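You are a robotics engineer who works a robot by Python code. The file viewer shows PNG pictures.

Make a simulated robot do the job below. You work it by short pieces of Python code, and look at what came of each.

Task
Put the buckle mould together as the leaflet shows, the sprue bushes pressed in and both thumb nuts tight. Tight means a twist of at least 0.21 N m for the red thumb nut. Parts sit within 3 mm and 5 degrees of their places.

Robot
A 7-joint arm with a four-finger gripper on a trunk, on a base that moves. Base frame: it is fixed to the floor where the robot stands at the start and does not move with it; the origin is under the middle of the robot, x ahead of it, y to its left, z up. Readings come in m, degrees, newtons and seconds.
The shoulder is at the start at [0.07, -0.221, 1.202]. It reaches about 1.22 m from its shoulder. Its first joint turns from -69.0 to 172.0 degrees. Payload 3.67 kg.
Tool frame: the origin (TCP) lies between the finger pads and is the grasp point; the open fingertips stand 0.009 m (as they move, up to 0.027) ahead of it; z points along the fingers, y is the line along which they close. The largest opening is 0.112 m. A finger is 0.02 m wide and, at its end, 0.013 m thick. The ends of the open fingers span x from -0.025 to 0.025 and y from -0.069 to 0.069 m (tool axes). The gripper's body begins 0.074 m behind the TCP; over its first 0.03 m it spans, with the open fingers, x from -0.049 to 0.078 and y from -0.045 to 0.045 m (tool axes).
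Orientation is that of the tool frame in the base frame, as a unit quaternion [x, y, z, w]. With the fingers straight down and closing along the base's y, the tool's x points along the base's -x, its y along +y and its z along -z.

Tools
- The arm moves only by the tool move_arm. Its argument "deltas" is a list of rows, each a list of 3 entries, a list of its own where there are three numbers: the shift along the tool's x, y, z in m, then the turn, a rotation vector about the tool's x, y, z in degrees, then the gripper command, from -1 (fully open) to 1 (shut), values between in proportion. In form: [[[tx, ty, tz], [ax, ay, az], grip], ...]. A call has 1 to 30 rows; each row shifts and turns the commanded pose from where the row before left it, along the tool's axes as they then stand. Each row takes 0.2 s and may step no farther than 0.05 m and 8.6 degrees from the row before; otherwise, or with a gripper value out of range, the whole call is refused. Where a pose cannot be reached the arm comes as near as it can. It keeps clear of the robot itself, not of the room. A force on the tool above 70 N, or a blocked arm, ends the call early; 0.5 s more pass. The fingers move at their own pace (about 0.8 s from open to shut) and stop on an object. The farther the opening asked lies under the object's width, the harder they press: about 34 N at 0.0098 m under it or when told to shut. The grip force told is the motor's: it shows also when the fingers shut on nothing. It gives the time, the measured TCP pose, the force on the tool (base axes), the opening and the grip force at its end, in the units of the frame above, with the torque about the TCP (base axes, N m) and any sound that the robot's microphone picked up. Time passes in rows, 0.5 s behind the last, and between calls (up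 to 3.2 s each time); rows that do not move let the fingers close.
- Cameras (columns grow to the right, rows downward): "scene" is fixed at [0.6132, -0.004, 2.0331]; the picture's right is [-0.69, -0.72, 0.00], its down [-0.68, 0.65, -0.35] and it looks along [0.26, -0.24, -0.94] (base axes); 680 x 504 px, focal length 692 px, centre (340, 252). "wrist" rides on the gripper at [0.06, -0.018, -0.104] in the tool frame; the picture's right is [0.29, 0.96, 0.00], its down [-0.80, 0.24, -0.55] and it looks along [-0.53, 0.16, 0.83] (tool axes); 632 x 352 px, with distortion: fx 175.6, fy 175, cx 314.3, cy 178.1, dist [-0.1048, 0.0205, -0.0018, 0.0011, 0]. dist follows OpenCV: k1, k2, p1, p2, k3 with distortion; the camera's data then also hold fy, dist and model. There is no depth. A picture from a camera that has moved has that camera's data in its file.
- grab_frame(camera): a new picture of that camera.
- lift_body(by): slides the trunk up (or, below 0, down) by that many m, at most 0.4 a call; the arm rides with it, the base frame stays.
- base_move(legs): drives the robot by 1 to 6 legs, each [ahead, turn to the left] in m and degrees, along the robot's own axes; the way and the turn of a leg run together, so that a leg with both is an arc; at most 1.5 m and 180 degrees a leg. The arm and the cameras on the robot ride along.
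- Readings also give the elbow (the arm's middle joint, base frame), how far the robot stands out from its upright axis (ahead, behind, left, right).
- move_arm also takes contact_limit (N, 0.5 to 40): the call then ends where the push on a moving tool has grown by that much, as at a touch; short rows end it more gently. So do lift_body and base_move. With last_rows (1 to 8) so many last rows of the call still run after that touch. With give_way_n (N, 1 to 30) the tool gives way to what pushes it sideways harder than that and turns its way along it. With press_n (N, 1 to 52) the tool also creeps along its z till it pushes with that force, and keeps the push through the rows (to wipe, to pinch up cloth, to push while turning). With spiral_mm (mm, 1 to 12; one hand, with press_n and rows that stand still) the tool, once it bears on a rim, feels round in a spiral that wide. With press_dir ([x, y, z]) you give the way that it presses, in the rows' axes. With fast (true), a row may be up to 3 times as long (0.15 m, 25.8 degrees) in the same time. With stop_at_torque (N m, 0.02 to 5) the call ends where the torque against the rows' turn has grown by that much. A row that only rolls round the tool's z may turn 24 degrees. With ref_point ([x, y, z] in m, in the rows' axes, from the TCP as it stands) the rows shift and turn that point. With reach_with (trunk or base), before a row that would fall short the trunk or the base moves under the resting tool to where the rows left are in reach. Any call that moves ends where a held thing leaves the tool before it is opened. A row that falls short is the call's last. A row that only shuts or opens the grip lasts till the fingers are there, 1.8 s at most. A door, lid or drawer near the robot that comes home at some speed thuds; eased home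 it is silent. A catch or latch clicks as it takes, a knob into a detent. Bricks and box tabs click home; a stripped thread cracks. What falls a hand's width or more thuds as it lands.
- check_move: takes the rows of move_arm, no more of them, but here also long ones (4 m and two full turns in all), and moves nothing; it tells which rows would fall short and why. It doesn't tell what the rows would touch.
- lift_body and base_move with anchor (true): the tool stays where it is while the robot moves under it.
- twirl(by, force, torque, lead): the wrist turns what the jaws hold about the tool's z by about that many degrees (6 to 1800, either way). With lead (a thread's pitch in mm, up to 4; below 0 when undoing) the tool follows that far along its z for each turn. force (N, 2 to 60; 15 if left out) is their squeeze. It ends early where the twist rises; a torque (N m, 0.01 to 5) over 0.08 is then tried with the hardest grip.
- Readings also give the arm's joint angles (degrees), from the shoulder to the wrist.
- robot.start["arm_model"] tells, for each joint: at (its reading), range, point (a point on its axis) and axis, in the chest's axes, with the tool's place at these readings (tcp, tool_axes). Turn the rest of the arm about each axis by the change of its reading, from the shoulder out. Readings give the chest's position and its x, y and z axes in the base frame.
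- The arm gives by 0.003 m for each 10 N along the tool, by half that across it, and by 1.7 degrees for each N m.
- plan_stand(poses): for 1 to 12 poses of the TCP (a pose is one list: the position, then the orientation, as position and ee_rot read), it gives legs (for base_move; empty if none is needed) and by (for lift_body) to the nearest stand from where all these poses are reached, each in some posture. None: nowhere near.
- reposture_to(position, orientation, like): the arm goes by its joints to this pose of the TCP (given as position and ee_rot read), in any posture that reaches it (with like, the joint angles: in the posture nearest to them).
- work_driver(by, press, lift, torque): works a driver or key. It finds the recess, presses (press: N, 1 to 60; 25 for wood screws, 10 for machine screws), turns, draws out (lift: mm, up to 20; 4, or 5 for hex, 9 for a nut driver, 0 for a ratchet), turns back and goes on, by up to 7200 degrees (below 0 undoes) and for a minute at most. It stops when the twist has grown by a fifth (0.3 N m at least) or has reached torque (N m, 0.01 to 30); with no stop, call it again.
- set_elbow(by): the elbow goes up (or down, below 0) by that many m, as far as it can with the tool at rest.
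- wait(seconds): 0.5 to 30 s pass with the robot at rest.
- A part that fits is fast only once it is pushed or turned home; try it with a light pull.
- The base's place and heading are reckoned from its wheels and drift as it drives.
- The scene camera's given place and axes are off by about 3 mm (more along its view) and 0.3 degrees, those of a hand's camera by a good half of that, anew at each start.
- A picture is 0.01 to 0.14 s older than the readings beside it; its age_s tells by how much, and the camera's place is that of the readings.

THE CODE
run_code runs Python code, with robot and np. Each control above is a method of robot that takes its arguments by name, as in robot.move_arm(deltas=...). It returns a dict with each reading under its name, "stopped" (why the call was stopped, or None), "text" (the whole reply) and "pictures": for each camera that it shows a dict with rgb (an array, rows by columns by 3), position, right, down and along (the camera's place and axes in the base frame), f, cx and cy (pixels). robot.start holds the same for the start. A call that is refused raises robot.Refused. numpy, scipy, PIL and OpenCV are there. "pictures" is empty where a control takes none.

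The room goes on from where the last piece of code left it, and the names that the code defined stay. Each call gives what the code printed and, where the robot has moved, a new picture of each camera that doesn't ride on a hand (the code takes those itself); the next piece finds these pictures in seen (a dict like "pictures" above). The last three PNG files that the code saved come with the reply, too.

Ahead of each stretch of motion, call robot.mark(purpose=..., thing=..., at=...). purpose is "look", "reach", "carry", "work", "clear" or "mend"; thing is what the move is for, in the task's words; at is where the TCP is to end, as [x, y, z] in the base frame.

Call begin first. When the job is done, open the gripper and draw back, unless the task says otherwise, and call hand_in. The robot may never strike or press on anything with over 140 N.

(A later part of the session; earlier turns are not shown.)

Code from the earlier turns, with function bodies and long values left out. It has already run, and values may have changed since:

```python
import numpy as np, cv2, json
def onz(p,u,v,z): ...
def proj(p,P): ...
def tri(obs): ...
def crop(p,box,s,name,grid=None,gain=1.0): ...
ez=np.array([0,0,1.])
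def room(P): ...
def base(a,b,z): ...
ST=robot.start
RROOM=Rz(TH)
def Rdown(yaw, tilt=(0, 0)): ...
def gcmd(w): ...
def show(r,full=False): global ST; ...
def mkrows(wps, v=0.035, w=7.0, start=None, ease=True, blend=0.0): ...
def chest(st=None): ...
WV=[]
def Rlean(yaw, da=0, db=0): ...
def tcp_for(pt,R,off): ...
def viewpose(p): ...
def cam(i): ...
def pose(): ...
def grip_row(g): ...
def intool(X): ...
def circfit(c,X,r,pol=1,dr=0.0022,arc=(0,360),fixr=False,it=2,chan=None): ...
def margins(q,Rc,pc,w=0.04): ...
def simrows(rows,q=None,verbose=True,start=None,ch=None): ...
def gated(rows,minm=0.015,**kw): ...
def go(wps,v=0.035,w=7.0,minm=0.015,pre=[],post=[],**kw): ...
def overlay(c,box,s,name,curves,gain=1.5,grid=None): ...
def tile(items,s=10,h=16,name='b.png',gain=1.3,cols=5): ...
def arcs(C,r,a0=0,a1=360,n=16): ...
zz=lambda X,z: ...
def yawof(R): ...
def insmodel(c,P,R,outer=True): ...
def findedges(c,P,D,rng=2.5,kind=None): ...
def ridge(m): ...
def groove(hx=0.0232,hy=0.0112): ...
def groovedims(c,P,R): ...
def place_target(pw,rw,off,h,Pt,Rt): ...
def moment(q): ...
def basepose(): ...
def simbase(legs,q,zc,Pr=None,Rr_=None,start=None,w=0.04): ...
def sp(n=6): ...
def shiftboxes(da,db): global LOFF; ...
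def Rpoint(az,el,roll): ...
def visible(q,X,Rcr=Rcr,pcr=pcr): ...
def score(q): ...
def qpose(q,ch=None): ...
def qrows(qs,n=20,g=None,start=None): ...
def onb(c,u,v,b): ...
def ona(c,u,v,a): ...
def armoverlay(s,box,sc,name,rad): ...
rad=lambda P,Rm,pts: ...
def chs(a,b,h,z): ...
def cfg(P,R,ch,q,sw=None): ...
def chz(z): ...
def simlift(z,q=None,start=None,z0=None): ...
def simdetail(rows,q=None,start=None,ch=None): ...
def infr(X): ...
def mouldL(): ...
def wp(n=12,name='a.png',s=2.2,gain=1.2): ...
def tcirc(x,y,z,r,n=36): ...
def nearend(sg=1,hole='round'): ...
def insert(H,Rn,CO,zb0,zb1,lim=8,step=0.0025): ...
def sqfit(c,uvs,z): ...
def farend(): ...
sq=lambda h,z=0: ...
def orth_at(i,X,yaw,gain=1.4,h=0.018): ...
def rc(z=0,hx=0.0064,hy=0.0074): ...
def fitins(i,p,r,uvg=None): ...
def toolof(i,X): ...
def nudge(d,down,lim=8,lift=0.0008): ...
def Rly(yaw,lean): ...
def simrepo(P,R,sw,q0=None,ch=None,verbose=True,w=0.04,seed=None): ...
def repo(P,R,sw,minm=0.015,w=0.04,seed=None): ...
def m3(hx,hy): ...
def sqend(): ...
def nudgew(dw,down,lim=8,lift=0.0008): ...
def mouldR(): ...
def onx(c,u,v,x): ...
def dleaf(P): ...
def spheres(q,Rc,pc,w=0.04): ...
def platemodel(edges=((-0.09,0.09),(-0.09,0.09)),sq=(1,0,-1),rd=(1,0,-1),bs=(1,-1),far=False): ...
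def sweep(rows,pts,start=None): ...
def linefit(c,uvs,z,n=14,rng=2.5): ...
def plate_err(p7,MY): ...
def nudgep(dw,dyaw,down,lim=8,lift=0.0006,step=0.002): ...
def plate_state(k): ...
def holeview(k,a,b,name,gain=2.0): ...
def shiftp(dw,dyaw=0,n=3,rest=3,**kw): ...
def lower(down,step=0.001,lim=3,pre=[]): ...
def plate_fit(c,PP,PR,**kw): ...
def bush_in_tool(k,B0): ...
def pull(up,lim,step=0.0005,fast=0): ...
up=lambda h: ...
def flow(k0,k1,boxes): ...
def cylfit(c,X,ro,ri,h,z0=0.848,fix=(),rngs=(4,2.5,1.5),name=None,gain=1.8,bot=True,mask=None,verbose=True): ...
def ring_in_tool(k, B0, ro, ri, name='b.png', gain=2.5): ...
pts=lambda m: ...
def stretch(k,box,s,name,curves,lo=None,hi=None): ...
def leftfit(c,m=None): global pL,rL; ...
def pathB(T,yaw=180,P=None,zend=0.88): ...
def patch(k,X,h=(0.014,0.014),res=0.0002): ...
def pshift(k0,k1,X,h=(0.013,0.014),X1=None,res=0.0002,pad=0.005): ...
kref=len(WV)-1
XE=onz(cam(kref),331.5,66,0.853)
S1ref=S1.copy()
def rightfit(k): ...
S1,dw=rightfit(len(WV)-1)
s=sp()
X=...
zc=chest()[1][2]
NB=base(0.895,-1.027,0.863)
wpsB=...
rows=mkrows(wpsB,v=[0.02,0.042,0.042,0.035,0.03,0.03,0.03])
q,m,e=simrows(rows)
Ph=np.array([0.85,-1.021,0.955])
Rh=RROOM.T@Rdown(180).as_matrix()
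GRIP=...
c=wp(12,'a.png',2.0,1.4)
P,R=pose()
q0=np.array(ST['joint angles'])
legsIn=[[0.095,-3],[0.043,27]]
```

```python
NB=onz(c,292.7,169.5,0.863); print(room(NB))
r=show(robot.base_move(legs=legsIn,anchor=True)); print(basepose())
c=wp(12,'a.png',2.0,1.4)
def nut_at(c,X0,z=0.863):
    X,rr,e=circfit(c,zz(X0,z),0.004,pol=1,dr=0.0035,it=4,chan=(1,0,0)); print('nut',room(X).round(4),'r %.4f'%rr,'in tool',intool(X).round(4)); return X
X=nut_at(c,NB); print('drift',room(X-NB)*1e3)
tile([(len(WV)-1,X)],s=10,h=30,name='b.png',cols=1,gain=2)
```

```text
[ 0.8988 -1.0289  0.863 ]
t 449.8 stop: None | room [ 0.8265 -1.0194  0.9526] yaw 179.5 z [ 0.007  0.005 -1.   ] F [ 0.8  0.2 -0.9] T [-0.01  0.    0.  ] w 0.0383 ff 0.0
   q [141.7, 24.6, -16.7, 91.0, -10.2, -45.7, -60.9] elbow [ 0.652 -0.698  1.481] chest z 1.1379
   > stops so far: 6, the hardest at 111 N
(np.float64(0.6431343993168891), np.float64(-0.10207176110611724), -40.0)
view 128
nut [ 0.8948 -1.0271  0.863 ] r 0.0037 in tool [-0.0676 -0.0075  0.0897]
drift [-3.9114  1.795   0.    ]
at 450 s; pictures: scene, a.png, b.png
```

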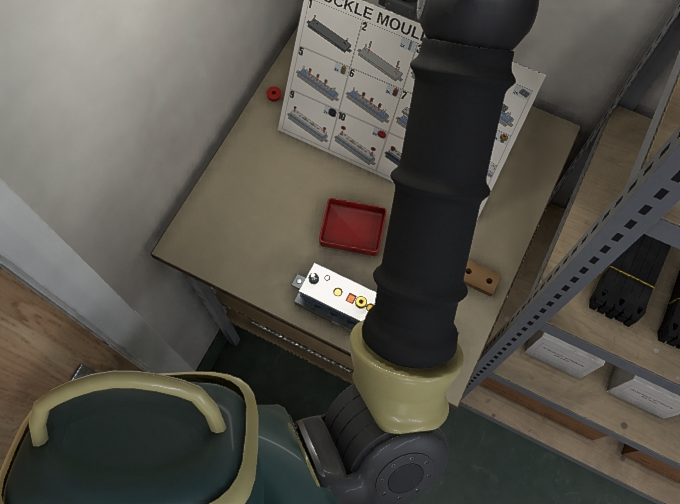

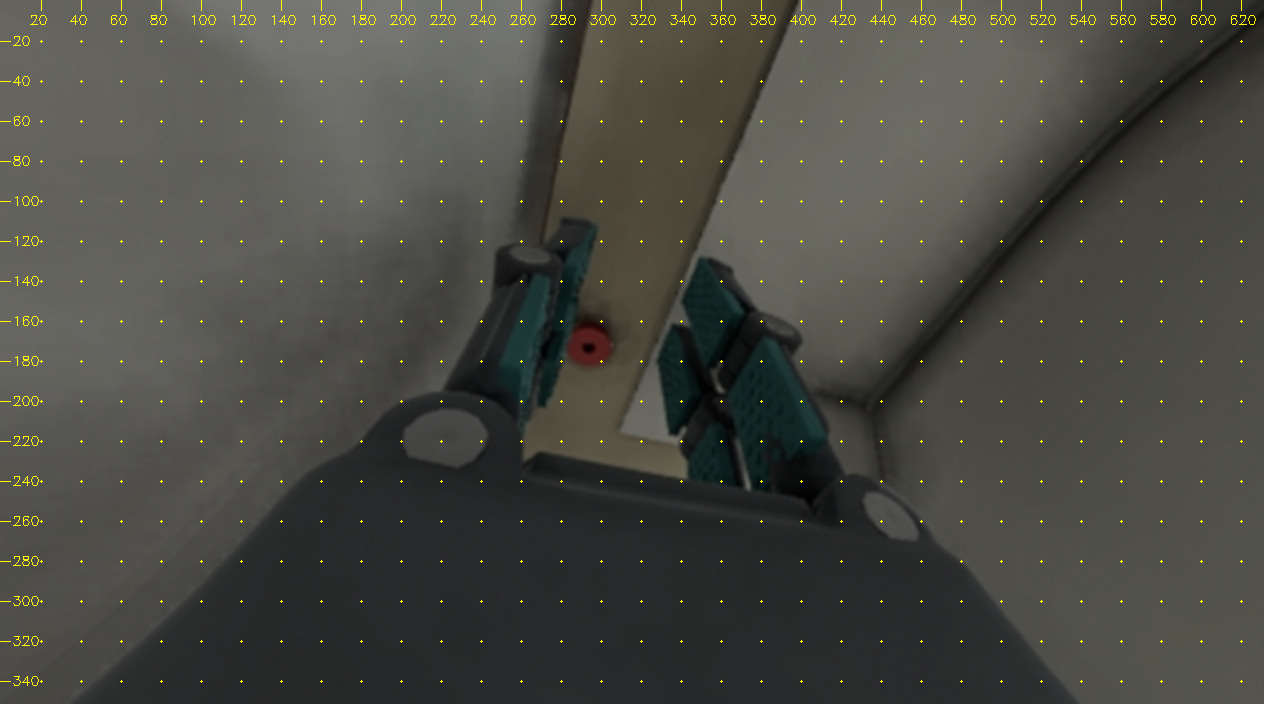

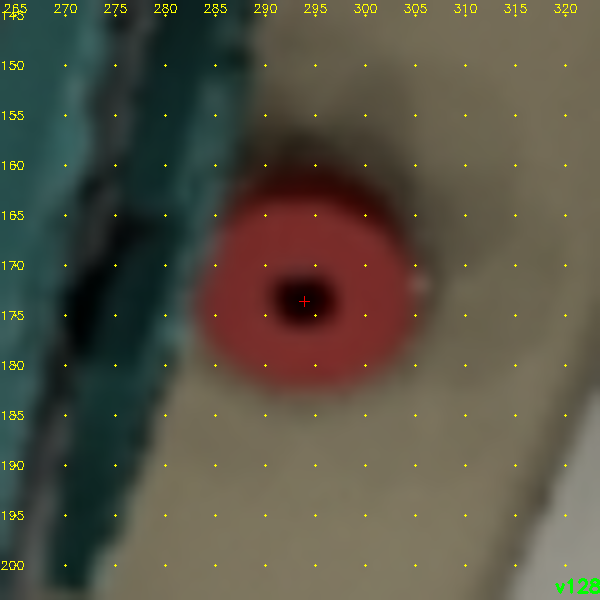

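```python
NB=X.copy(); kprev=len(WV)-1; uvp=proj(c,X)[0]
r=go([(zz(NB,0.915),Rdown(180),gcmd(0.038)),(zz(NB,0.900),None,None)],v=0.02,minm=0.009,contact_limit=6)
c=wp(12,'a.png',2.0,1.4)
X=nut_at(c,NB); uv=proj(c,X)[0]
Xt,e=tri([(cam(kprev),*uvp),(c,*uv)]); print('tri',room(Xt).round(4),e)
X2,sz=cylfit(c,X,0.0146,0.004,0.015,name='b.png',gain=2.5,rngs=(2,1.5,1.2))
```

```text
sim 6 rows q [133.  22. -12.  85.  -8. -45. -58.] sw 6 err 0.000 dq 2 | wallB 12 shelf 53 leaf 24 | elbow [ 0.71 -0.72  1.44]
t 453.9 stop: None | room [ 0.8955 -1.0279  0.9004] yaw 180.0 z [-0.004  0.003 -1.   ] F [-0.5 -0.5  0.2] T [ 0.    0.03 -0.04] w 0.0383 ff 0.0
   q [132.9, 22.3, -11.7, 84.9, -8.6, -45.0, -58.3] elbow [ 0.713 -0.716  1.437] chest z 1.1379
   > joints allow a turn about the tool's z of: [280.0, -140.0]
   > stops so far: 6, the hardest at 111 N
view 129
nut [ 0.8946 -1.0269  0.863 ] r 0.0043 in tool [0.0007 0.0008 0.0377]
tri [ 0.8942 -1.0271  0.8641] [array([0.1, 0. ]), array([-0.1, -0.1])]
[ 0.8963 -1.0263  0.8585] ro 0.0155 ri 0.0045 h 0.0105 n 61 med 0.21
at 454 s; pictures: scene, a.png, b.png
```

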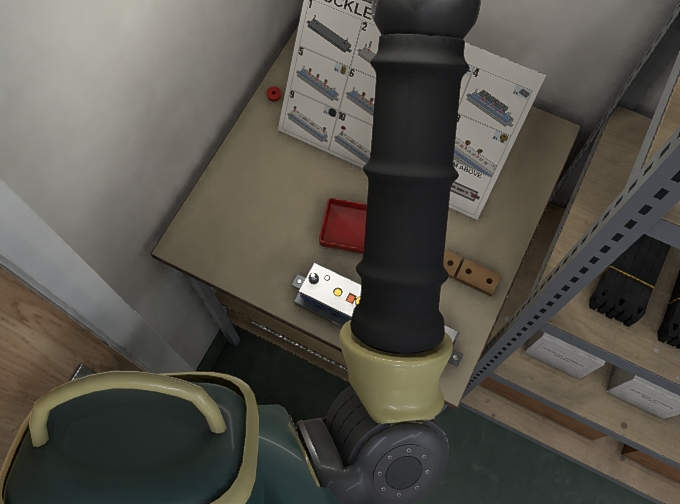

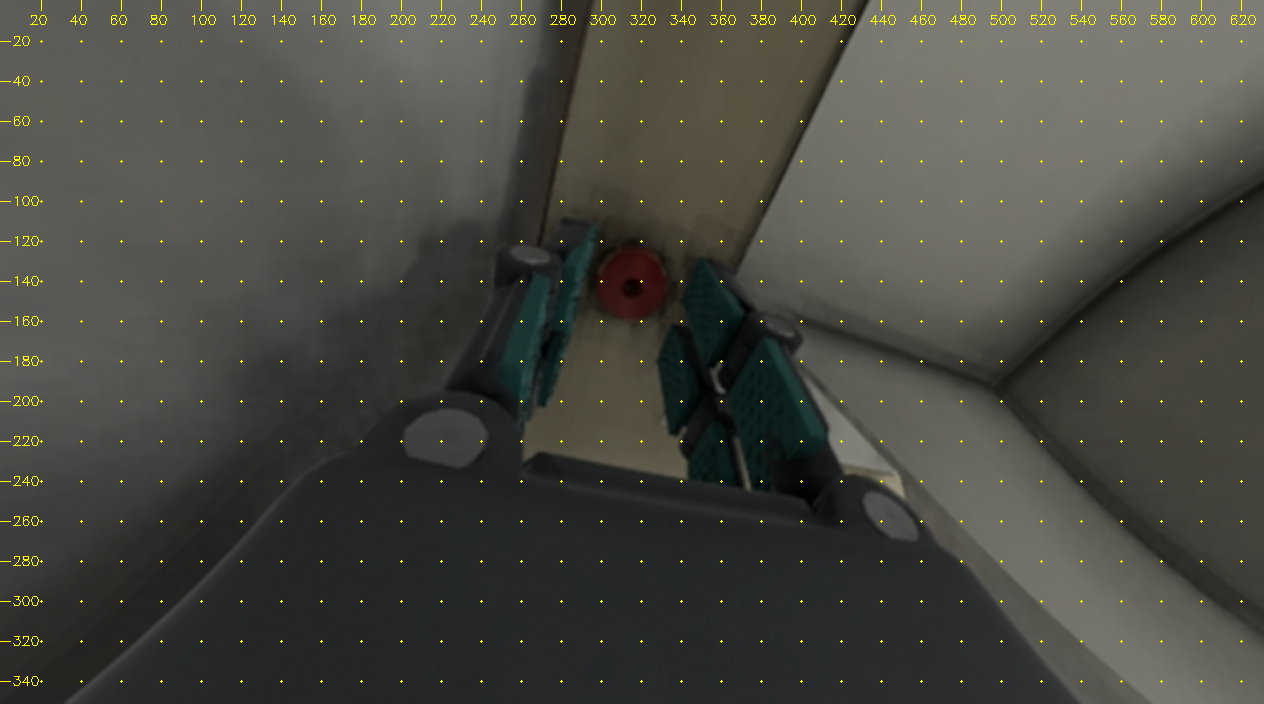

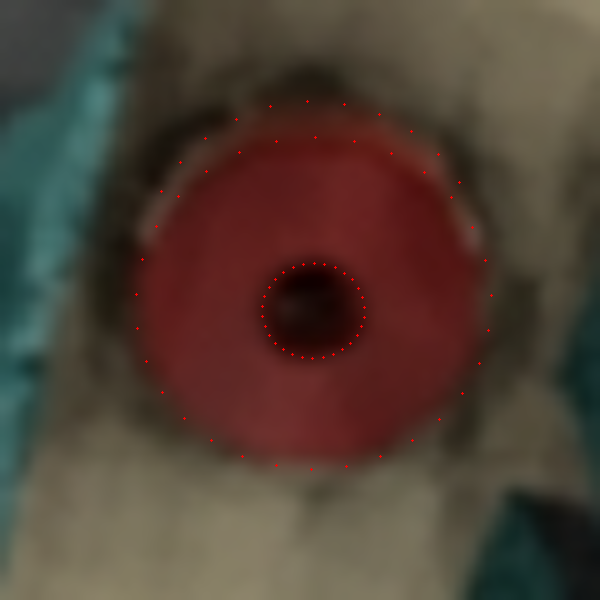

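```python
NB=Xt.copy(); P,R=pose(); Tn=tcp_for(zz(NB,0.864),R,np.array([-0.0004,0,0.018]))
r=go([(Tn,None,None)],v=0.007,minm=0.008,contact_limit=6)
c=wp(12,'a.png',2.0,1.4); X=nut_at(c,NB,0.864)
```

```text
sim 4 rows q [131.  23. -11.  85.  -9. -44. -58.] sw 6 err 0.000 dq 0 | wallB 11 leaf 14 | elbow [ 0.71 -0.72  1.43]
t 455.1 stop: None | room [ 0.8925 -1.0269  0.8818] yaw 180.0 z [-0.003  0.005 -1.   ] F [-0.8  0.5  1.2] T [ 0.01 -0.03  0.  ] w 0.0383 ff 0.0
   q [131.6, 22.7, -11.5, 85.2, -8.7, -43.4, -58.3] elbow [ 0.711 -0.724  1.428] chest z 1.1379
   > joints allow a turn about the tool's z of: [280.0, -140.0]
   > stops so far: 6, the hardest at 111 N
view 130
nut [ 0.8951 -1.0273  0.864 ] r 0.0043 in tool [-0.002  -0.0008  0.0177]
at 455 s; pictures: scene, a.png
```

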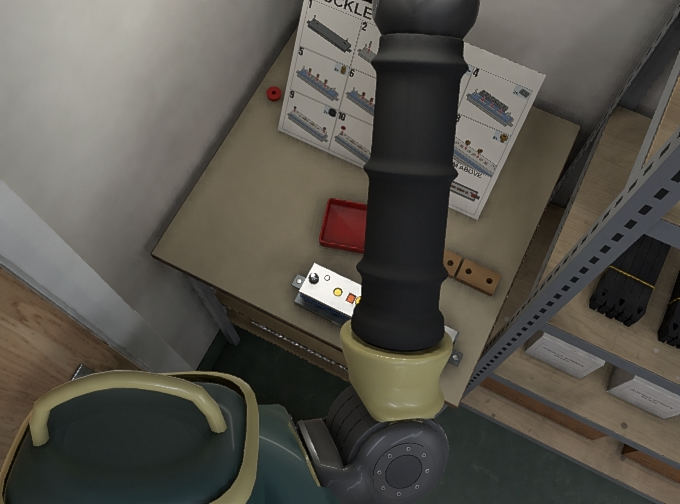

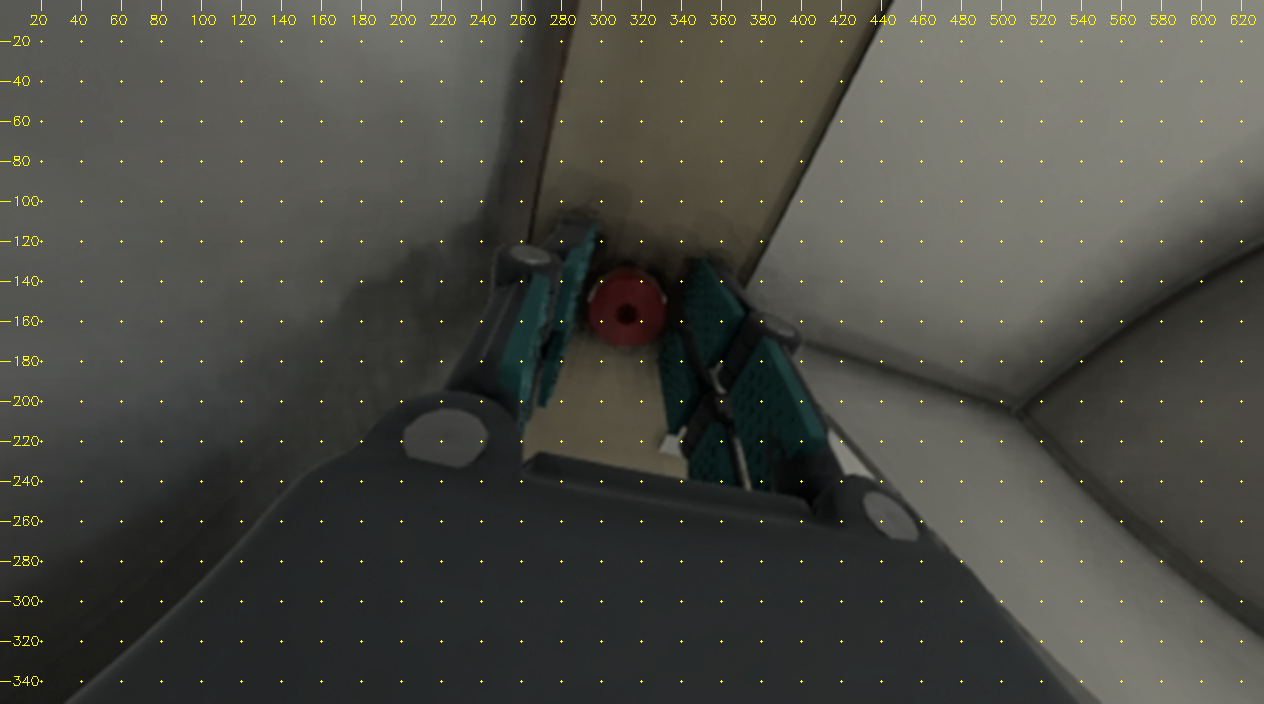

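```python
rows=[[[-0.0015,-0.0007,0],[0,0,0],gcmd(0.033)],grip_row(gcmd(0.033)),grip_row(gcmd(0.026)),grip_row(gcmd(0.020))]
r=gated(rows,minm=0.008,contact_limit=12)
c=wp(12,'a.png',2.0,1.4); X=nut_at(c,NB,0.864)
tile([(len(WV)-1,X)],s=10,h=36,name='b.png',cols=1,gain=2.5)
```

```text
sim 4 rows q [131.  23. -11.  85.  -9. -44. -58.] sw 6 err 0.000 dq 0 | wallB 11 leaf 14 | elbow [ 0.71 -0.72  1.43]
t 456.6 stop: None | room [ 0.8936 -1.0256  0.8815] yaw 180.0 z [-0.002  0.002 -1.   ] F [0.5 0.4 0.8] T [-0.03  0.01 -0.01] w 0.0259 ff 15.7
   q [131.6, 22.7, -11.3, 85.2, -8.7, -43.2, -58.3] elbow [ 0.711 -0.724  1.428] chest z 1.1379
   > mean force: [0.36, 0.17, -0.02]
   > joints allow a turn about the tool's z of: [280.0, -140.0]
   > stops so far: 6, the hardest at 111 N
view 131
nut [ 0.8943 -1.0265  0.864 ] r 0.0044 in tool [ 0.0001 -0.0002  0.0172]
at 457 s; pictures: scene, a.png, b.png
```

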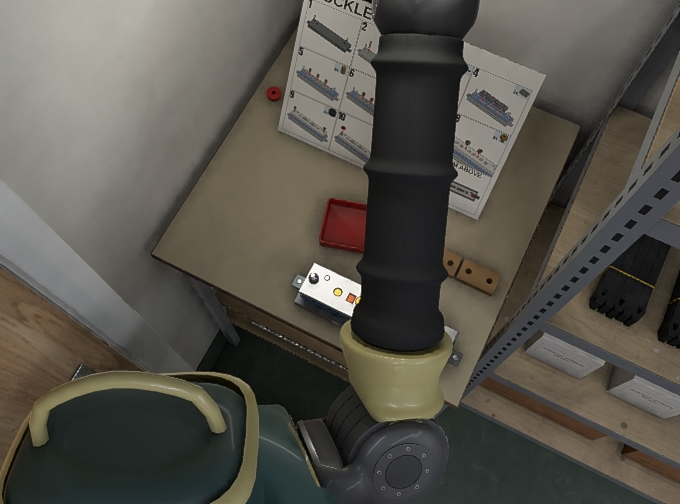

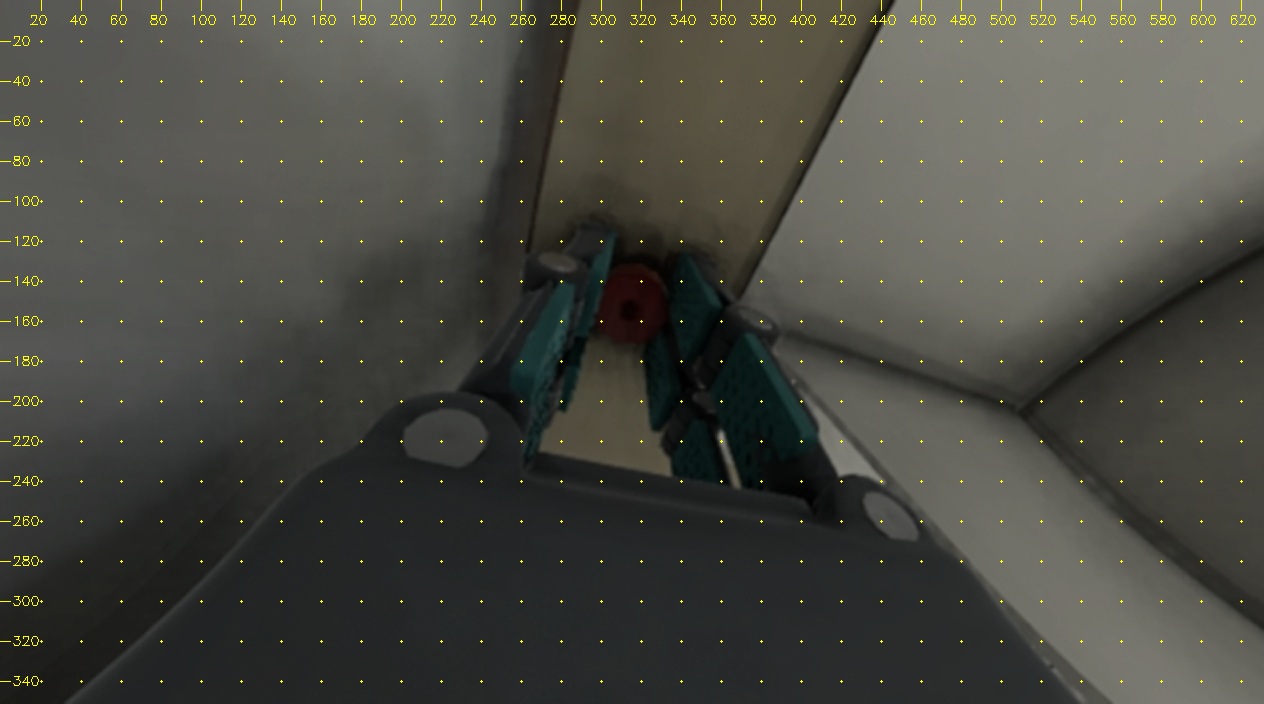

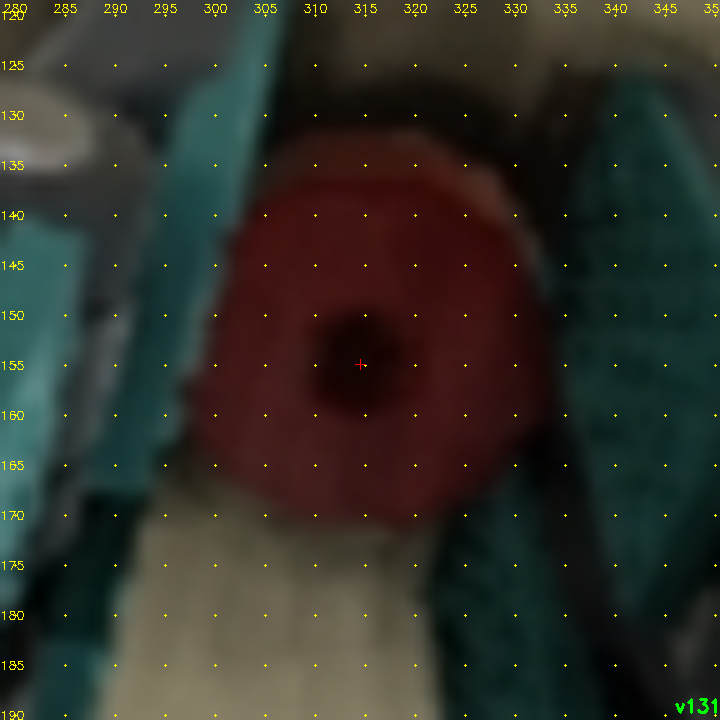

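```python
P,R=pose(); NO=np.array([-0.0004,-0.0001,0.0182]); CO=NO+[0,0,0.015]
robot.mark(purpose='carry',thing='thumb nut',at=[float(x) for x in zz(S1,0.96)])
r=go([(zz(P,0.905)+base(0,0.002,0),None,None),(base(0.83,-1.018,0.955),None,None)],v=[0.015,0.025],minm=0.008)
c=wp(12,'a.png',2.0,1.4)
P,R=pose(); q0=np.array(ST['joint angles']); legsOut=[[-0.043,-27],[-0.089,3]]
q2,bp=simbase(legsOut,q0,chest()[1][2],room(P),RROOM.T@R.as_matrix(),w=0.026)
if 0.024<r['gripper_width']<0.028 and q2[3]>32:
    r=show(robot.base_move(legs=legsOut,anchor=True)); print(basepose())
    c=wp(12,'a.png',2.0,1.4)
    H=zz(S1+base(0.035,-0.002,0),0.978)
    wps=[(base(0.80,-1.016,1.10),Rlean(180,0,-2),None),(base(0.785,-1.0,1.175),Rlean(180,0,-6),None),(base(0.765,-0.93,1.195),Rlean(180,0,-8),None),(base(0.735,-0.85,1.178),Rlean(180,0,-4),None),(base(0.61,-0.60,1.02),Rdown(179.5),None),(H,None,None)]
    rows=mkrows(wps,v=[0.03,0.03,0.03,0.035,0.042,0.03]); simrows(rows); sweep(rows,np.array([[0,0,0.034],[0,0.015,0.034],[0,-0.015,0.034]]))
```

```text
sim 6 rows q [142.  24. -16.  91. -11. -46. -61.] sw 8 err 0.000 dq 2 | wallB 13 shelf 47 leaf 17 | elbow [ 0.65 -0.69  1.49]
t 458.2 stop: None | room [ 0.8296 -1.0194  0.9546] yaw 180.0 z [ 0.     0.002 -1.   ] F [-0.1  0.  -0.8] T [ 0.   -0.02  0.01] w 0.0259 ff 16.7
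   q [141.8, 24.4, -16.3, 91.0, -11.0, -45.7, -60.5] elbow [ 0.653 -0.695  1.488] chest z 1.1379
   > joints allow a turn about the tool's z of: [280.0, -140.0]
   > stops so far: 6, the hardest at 111 N
view 132
base -> [  0.581   0.013 -64.   ] q [111.   3.   6.  39.  -7. -72. -62.] sw 7 err 0.000 min [111.   1. -15.  39. -11. -72. -62.] max [140.  24.   7.  90.  -7. -46. -60.] wallB 20 shelf 52 leaf 34 tool [ 0.83  -1.019  0.954]
t 464.8 stop: None | room [ 0.8349 -1.0196  0.9558] yaw -179.6 z [ 0.001  0.004 -1.   ] F [ 0.3 -0.1 -0.3] T [-0.    0.02 -0.02] w 0.0259 ff 16.3
   q [111.3, 3.0, 6.5, 39.9, -7.5, -71.9, -61.9] elbow [ 0.617 -0.608  1.292] chest z 1.1385
   > stops so far: 6, the hardest at 111 N
(np.float64(0.5820246623133757), np.float64(0.009668115586858598), -63.5)
view 133
sim 25 rows q [163.   6.  -2. 139. -13. -24. -55.] sw 5 err 0.000 dq 7 | rack 59 wallB 20 shelf 50 leaf 27 | elbow [ 0.44 -0.34  1.62]
held: mould 38 studR 34 wallB 52 leaf 36
at 465 s; pictures: scene, a.png
```

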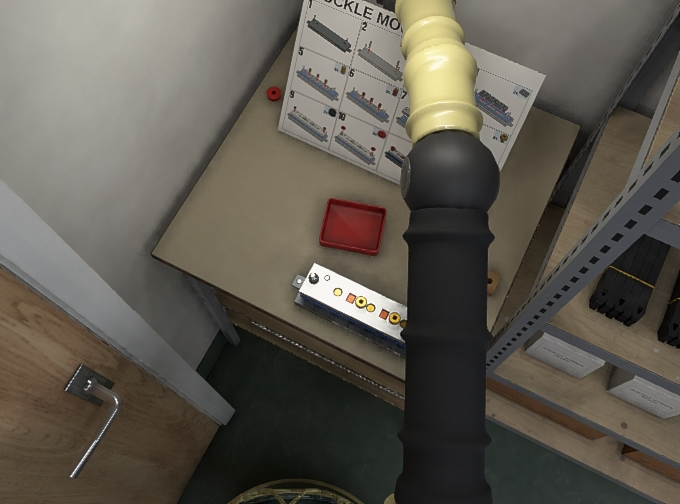

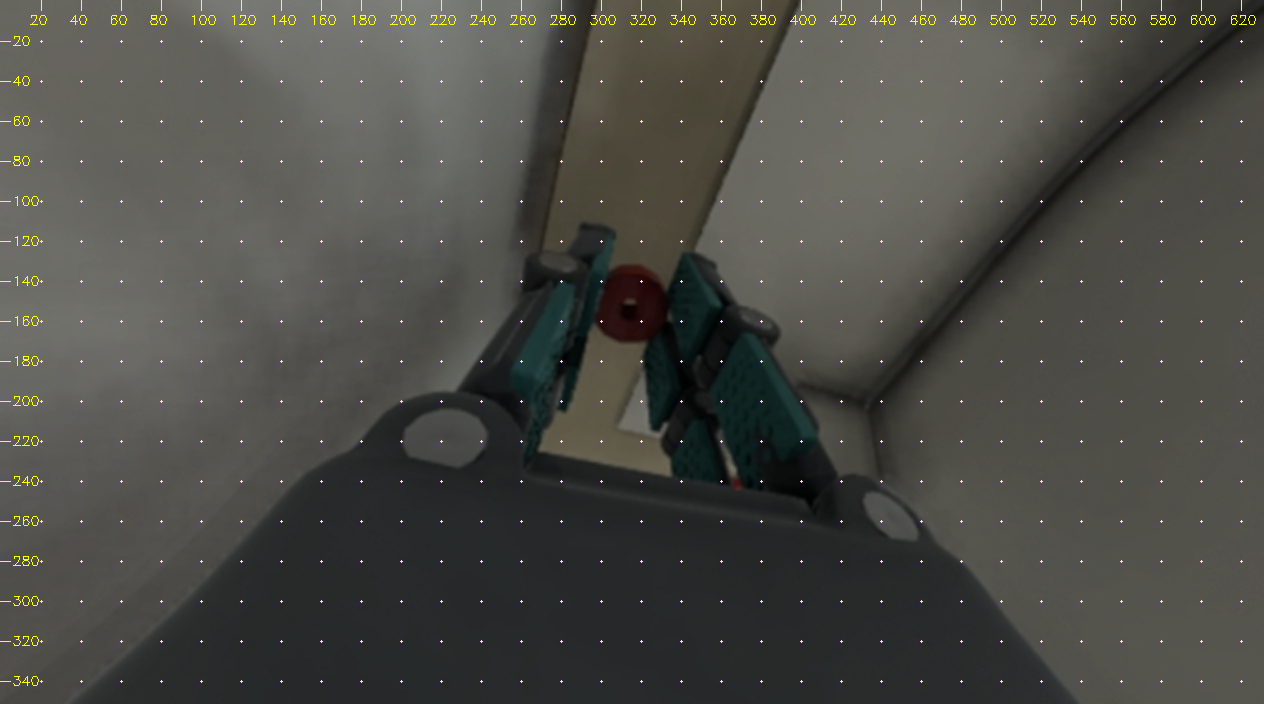

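```python
r=gated(rows,minm=0.015)
c=wp(12,'a.png',2.0,1.2); k=len(WV)-1
d,v=pshift(kref,k,XE,h=(0.009,0.013),pad=0.010); S1=S1ref+d; print(room(d)*1e3,v)
Xt,rt_,e=circfit(c,zz(S1,0.931),0.0033,pol=0,dr=0.0012,it=3); print('stud top',room(Xt).round(4),rt_,e,'by ear',room(S1).round(4))
overlay(c,(300,50,360,125),12,'b.png',[(c,zz(S1,0.931)+pts(arcs([0,0,0],0.0033,n=16)),(0,255,0)),(c,zz(S1,0.916)+pts(arcs([0,0,0],0.009,n=24)),(255,0,0))],gain=1.6)
```

```text
sim 25 rows q [163.   6.  -2. 139. -13. -24. -55.] sw 5 err 0.000 dq 7 | rack 59 wallB 20 shelf 50 leaf 27 | elbow [ 0.44 -0.34  1.62]
t 470.1 stop: None | room [ 0.567  -0.5357  0.9785] yaw 179.6 z [ 0.003  0.004 -1.   ] F [-0.5 -0.7 -0.2] T [ 0.01 -0.03  0.  ] w 0.0259 ff 15.7
   q [163.3, 6.8, -2.2, 139.4, -14.0, -24.3, -54.4] elbow [ 0.441 -0.345  1.624] chest z 1.1388
   > joints allow a turn about the tool's z of: [110.0, -170.0]
   > stops so far: 6, the hardest at 111 N
view 134
[-1.  1.  0.] 0.9053658246994019
stud top [ 0.5318 -0.5313  0.931 ] 0.0031512698187796053 0.00021348182848488897 by ear [ 0.5322 -0.5314  0.9063]
at 470 s; pictures: scene, a.png, b.png
```

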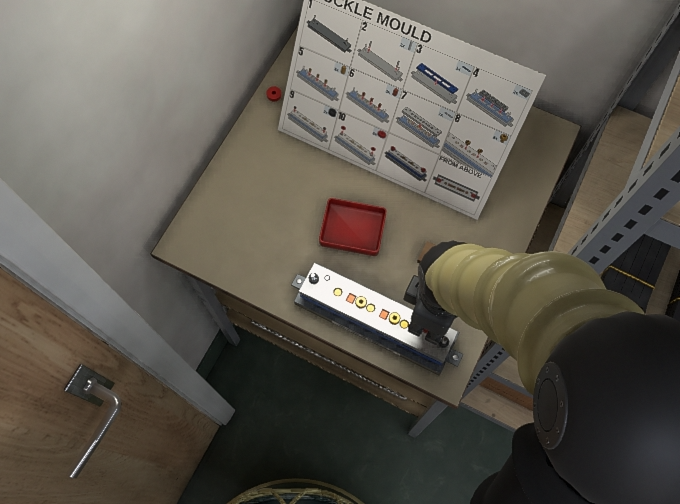

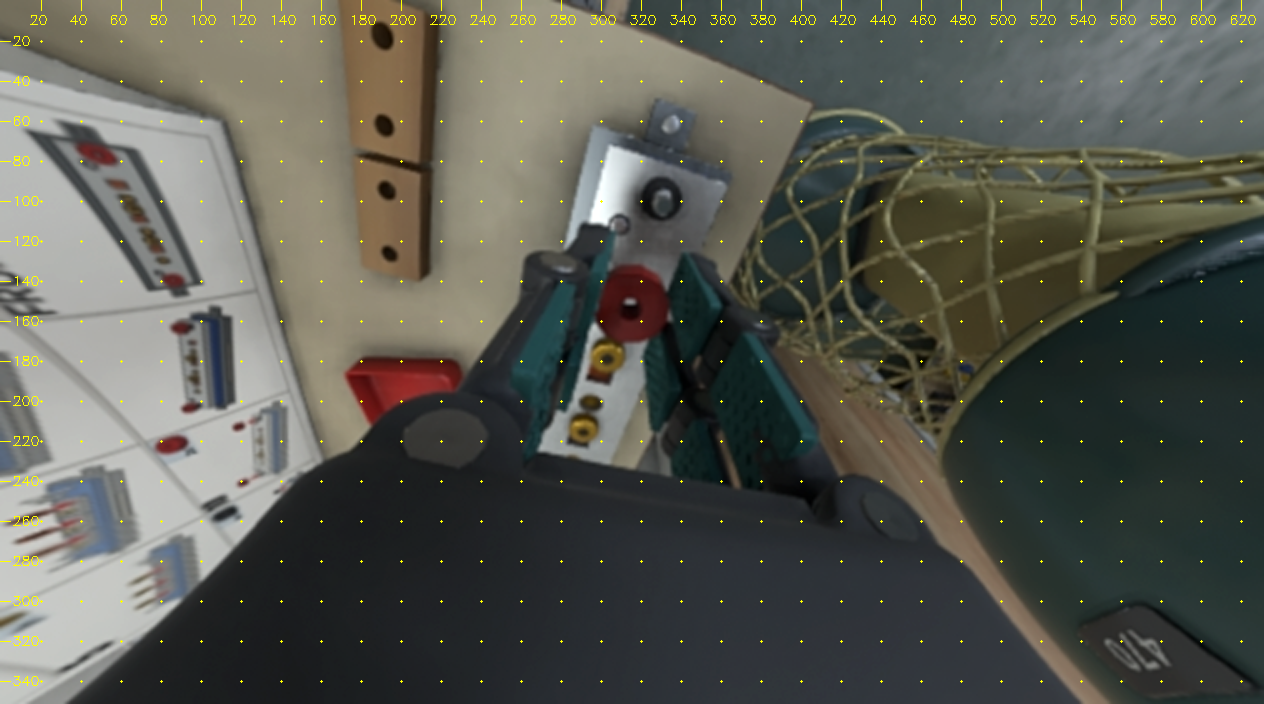

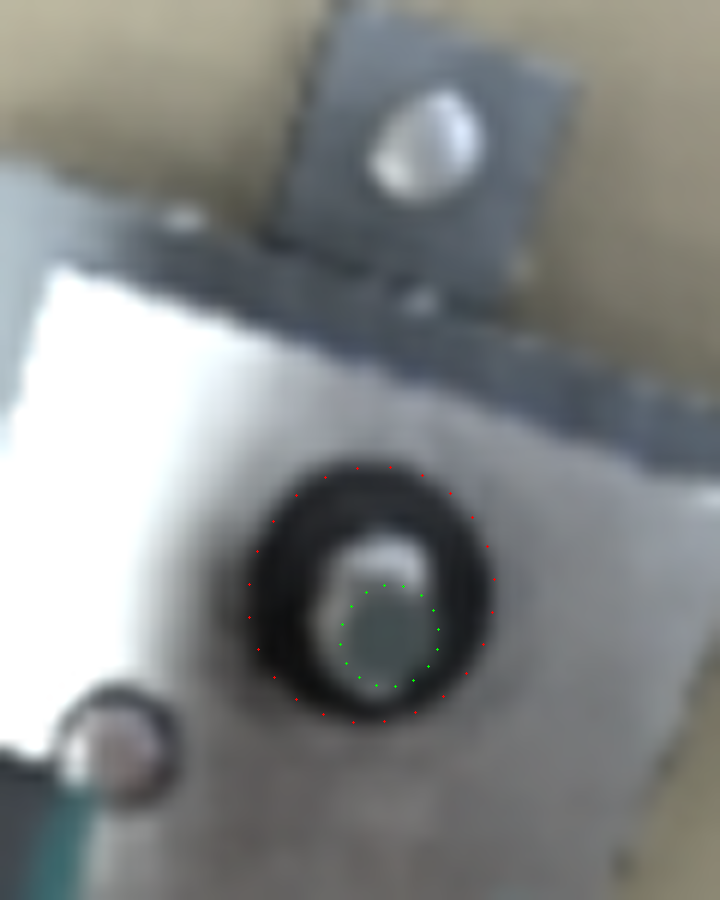

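```python
S1=base(0.5320,-0.5314,0.9063); S1ref=S1ref+base(-0.0002,0,0)
P,R=pose(); H=tcp_for(zz(S1,0.9355),Rdown(179.5),CO)
r=go([(zz(H,P[2]-0.003),Rdown(179.5),None),(H,None,None)],v=0.012)
c=wp(12,'a.png',2.0,1.2); S1,dw=rightfit(len(WV)-1)
P,R=pose(); X=nut_at(c,P+R.apply(NO),(P+R.apply(NO))[2])
```

```text
sim 5 rows q [164.   8.  -6. 142. -16. -22. -56.] sw 6 err 0.000 dq 1 | rack 32 | elbow [ 0.42 -0.35  1.62]
t 471.7 stop: None | room [ 0.532  -0.5324  0.9702] yaw 179.2 z [-0.006  0.001 -1.   ] F [ 0.4 -0.5 -0.1] T [-0.03  0.01  0.04] w 0.0259 ff 15.6
   q [163.9, 7.7, -6.5, 141.6, -15.5, -22.3, -56.6] elbow [ 0.428 -0.348  1.62 ] chest z 1.1376
   > joints allow a turn about the tool's z of: [130.0, -170.0]
   > stops so far: 6, the hardest at 111 N
view 135
match 0.85 stud [ 0.532  -0.532   0.9063] held bottom [ 0.5321 -0.5313  0.9363] d mm [-0.07 -0.66]
nut [ 0.5328 -0.5311  0.9513] r 0.0035 in tool [-0.001   0.0002  0.0182]
at 472 s; pictures: scene, a.png
```

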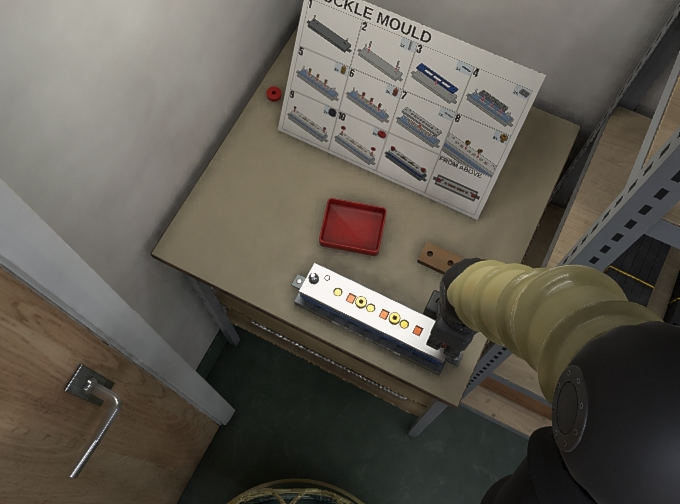

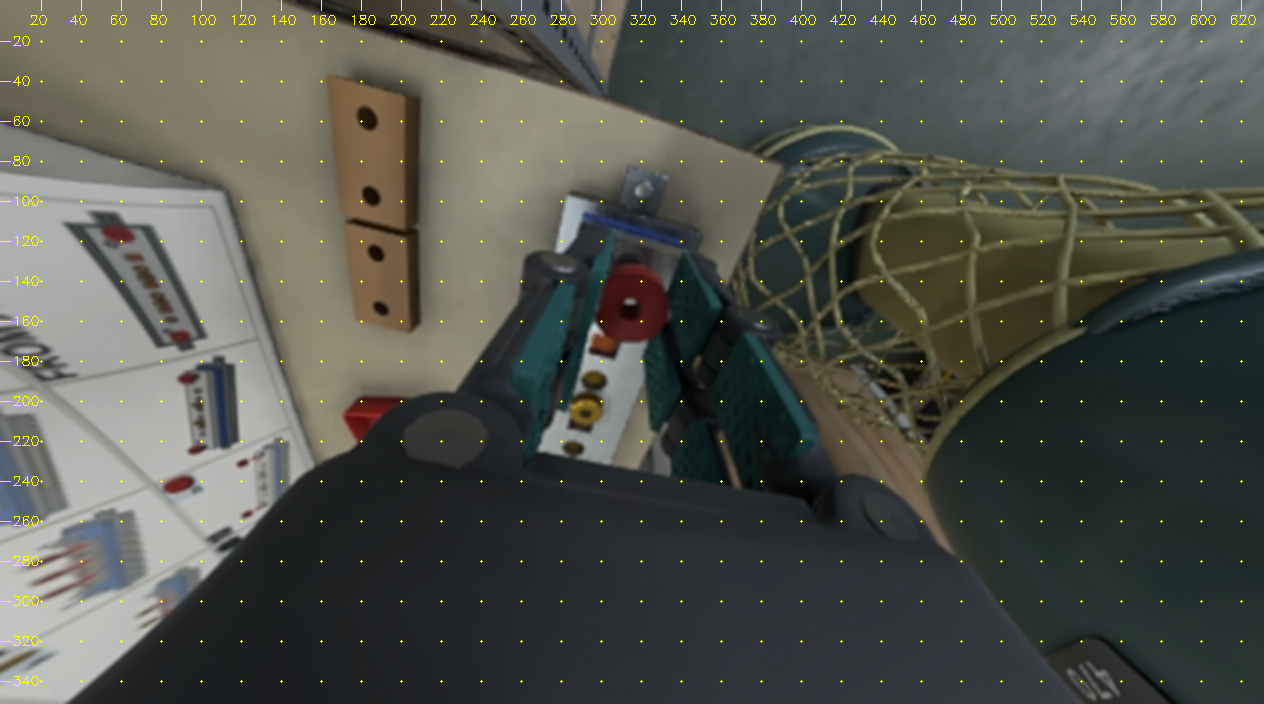

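```python
P,R=pose(); d=R.inv().apply(base(0.0,-0.0004,0)-0.001*ez)
r=lower(0.016,0.001,4,pre=[[[float(x) for x in d],[0,0,0],GRIP]])
c=wp(12,'a.png',2.0,1.2); S1,dw=rightfit(len(WV)-1)
P,R=pose(); tile([(len(WV)-1,P+R.apply(NO))],s=10,h=36,name='b.png',cols=1,gain=2)
```

```text
sim 17 rows q [161.   8.  -7. 142. -16. -20. -57.] sw 5 err 0.000 dq 0 | rack 33 | elbow [ 0.44 -0.36  1.61]
t 475.4 stop: stopped in row 16: the force on the tool changed by as much as was asked; the commanded pose now lies on the row's line, as far along as the tool got | room [ 0.5322 -0.5319  0.9543] yaw 179.2 z [-0.001 -0.004 -1.   ] F [1.7 0.2 1.5] T [ 0.   -0.05  0.02] w 0.0256 ff 16.3
   q [161.9, 7.6, -6.6, 141.9, -15.9, -19.6, -56.4] elbow [ 0.436 -0.361  1.618] chest z 1.1376
   > joints allow a turn about the tool's z of: [140.0, -170.0]
   > stops so far: 6, the hardest at 111 N
   > stopped in row 16: the force on the tool changed by as much as was asked; the commanded pose now lies on the row's line, as far along as the tool got
view 136
match 0.74 stud [ 0.532  -0.5318  0.9063] held bottom [ 0.5327 -0.5321  0.9214] d mm [-0.72  0.3 ]
at 475 s; pictures: scene, a.png, b.png
```

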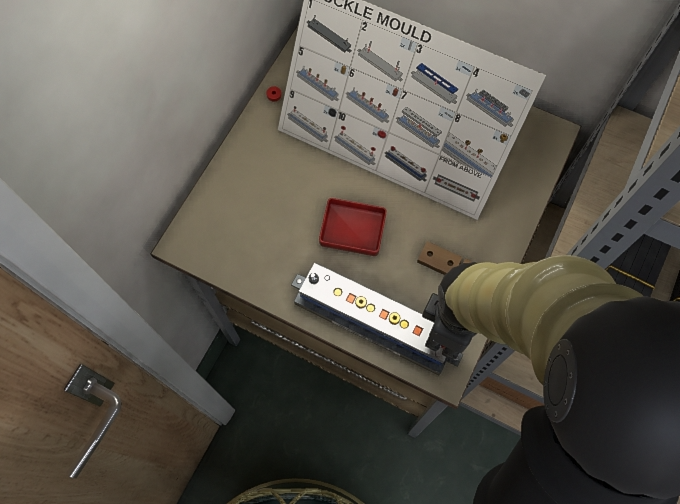

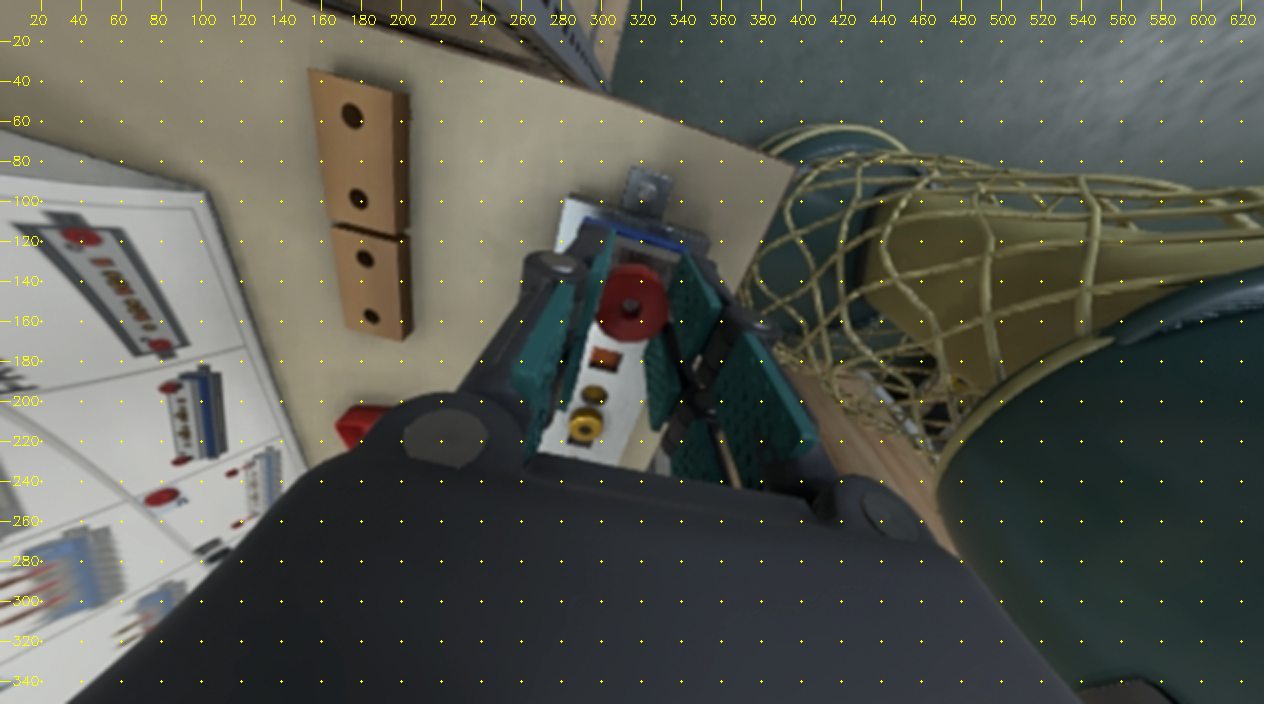

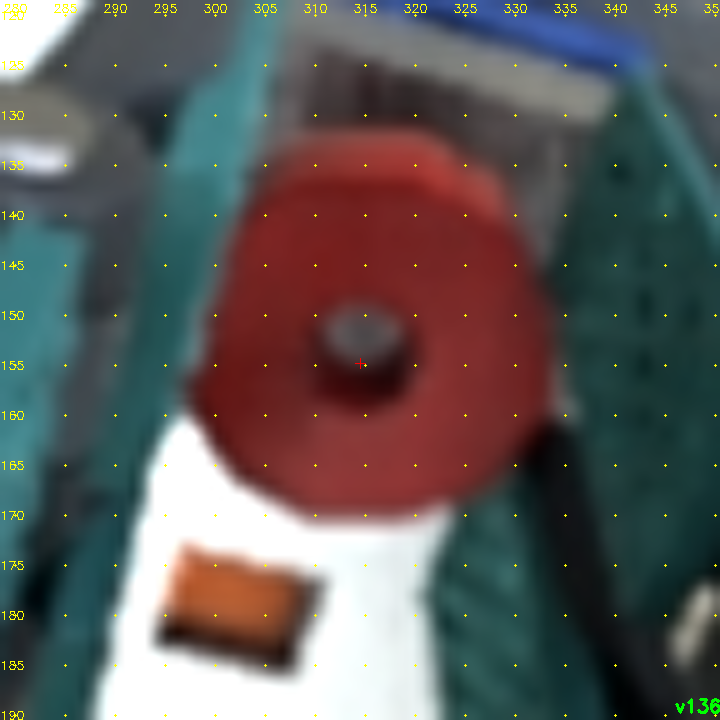

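```python
P,R=pose(); q0=np.array(ST['joint angles']); Rc,pc=chest()
mm=[]
for j7 in range(-170,171,20):
    q=q0.copy(); q[6]=j7; mm.append(min(margins(q,RROOM.T@Rc,room(pc),0.04).values()))
print(np.round(mm,3))
robot.mark(purpose='work',thing='thumb nut',at=[float(x) for x in P-0.0055*ez])
if min(mm)>0.015:
    r=show(robot.twirl(by=720,force=15,torque=0.3,lead=1.25))
    GRIP=gcmd(r['gripper_width'])
    c=wp(12,'a.png',2.0,1.2)
    P,R=pose(); tile([(len(WV)-1,P+R.apply(NO))],s=10,h=36,name='b.png',cols=1,gain=2)
```

```text
[0.086 0.073 0.052 0.046 0.039 0.029 0.039 0.063 0.084 0.086 0.075 0.069
 0.074 0.086 0.077 0.07  0.072 0.083]
t 520.1 stop: None | room [ 0.5325 -0.5317  0.9528] yaw 178.5 z [-0.001 -0.018 -1.   ] F [0.6 0.6 0.3] T [ 0.    0.   -0.01] w 0.039 ff 0.0
   q [162.3, 10.8, -5.0, 142.3, -27.4, -20.0, -44.3] elbow [ 0.412 -0.368  1.613] chest z 1.1376
   > mean force: [-0.41, -0.12, 0.12]
   > stops so far: 6, the hardest at 111 N
   > fingers rolled: 720.0
   > strokes: 6
view 137
at 520 s; pictures: scene, a.png, b.png
```

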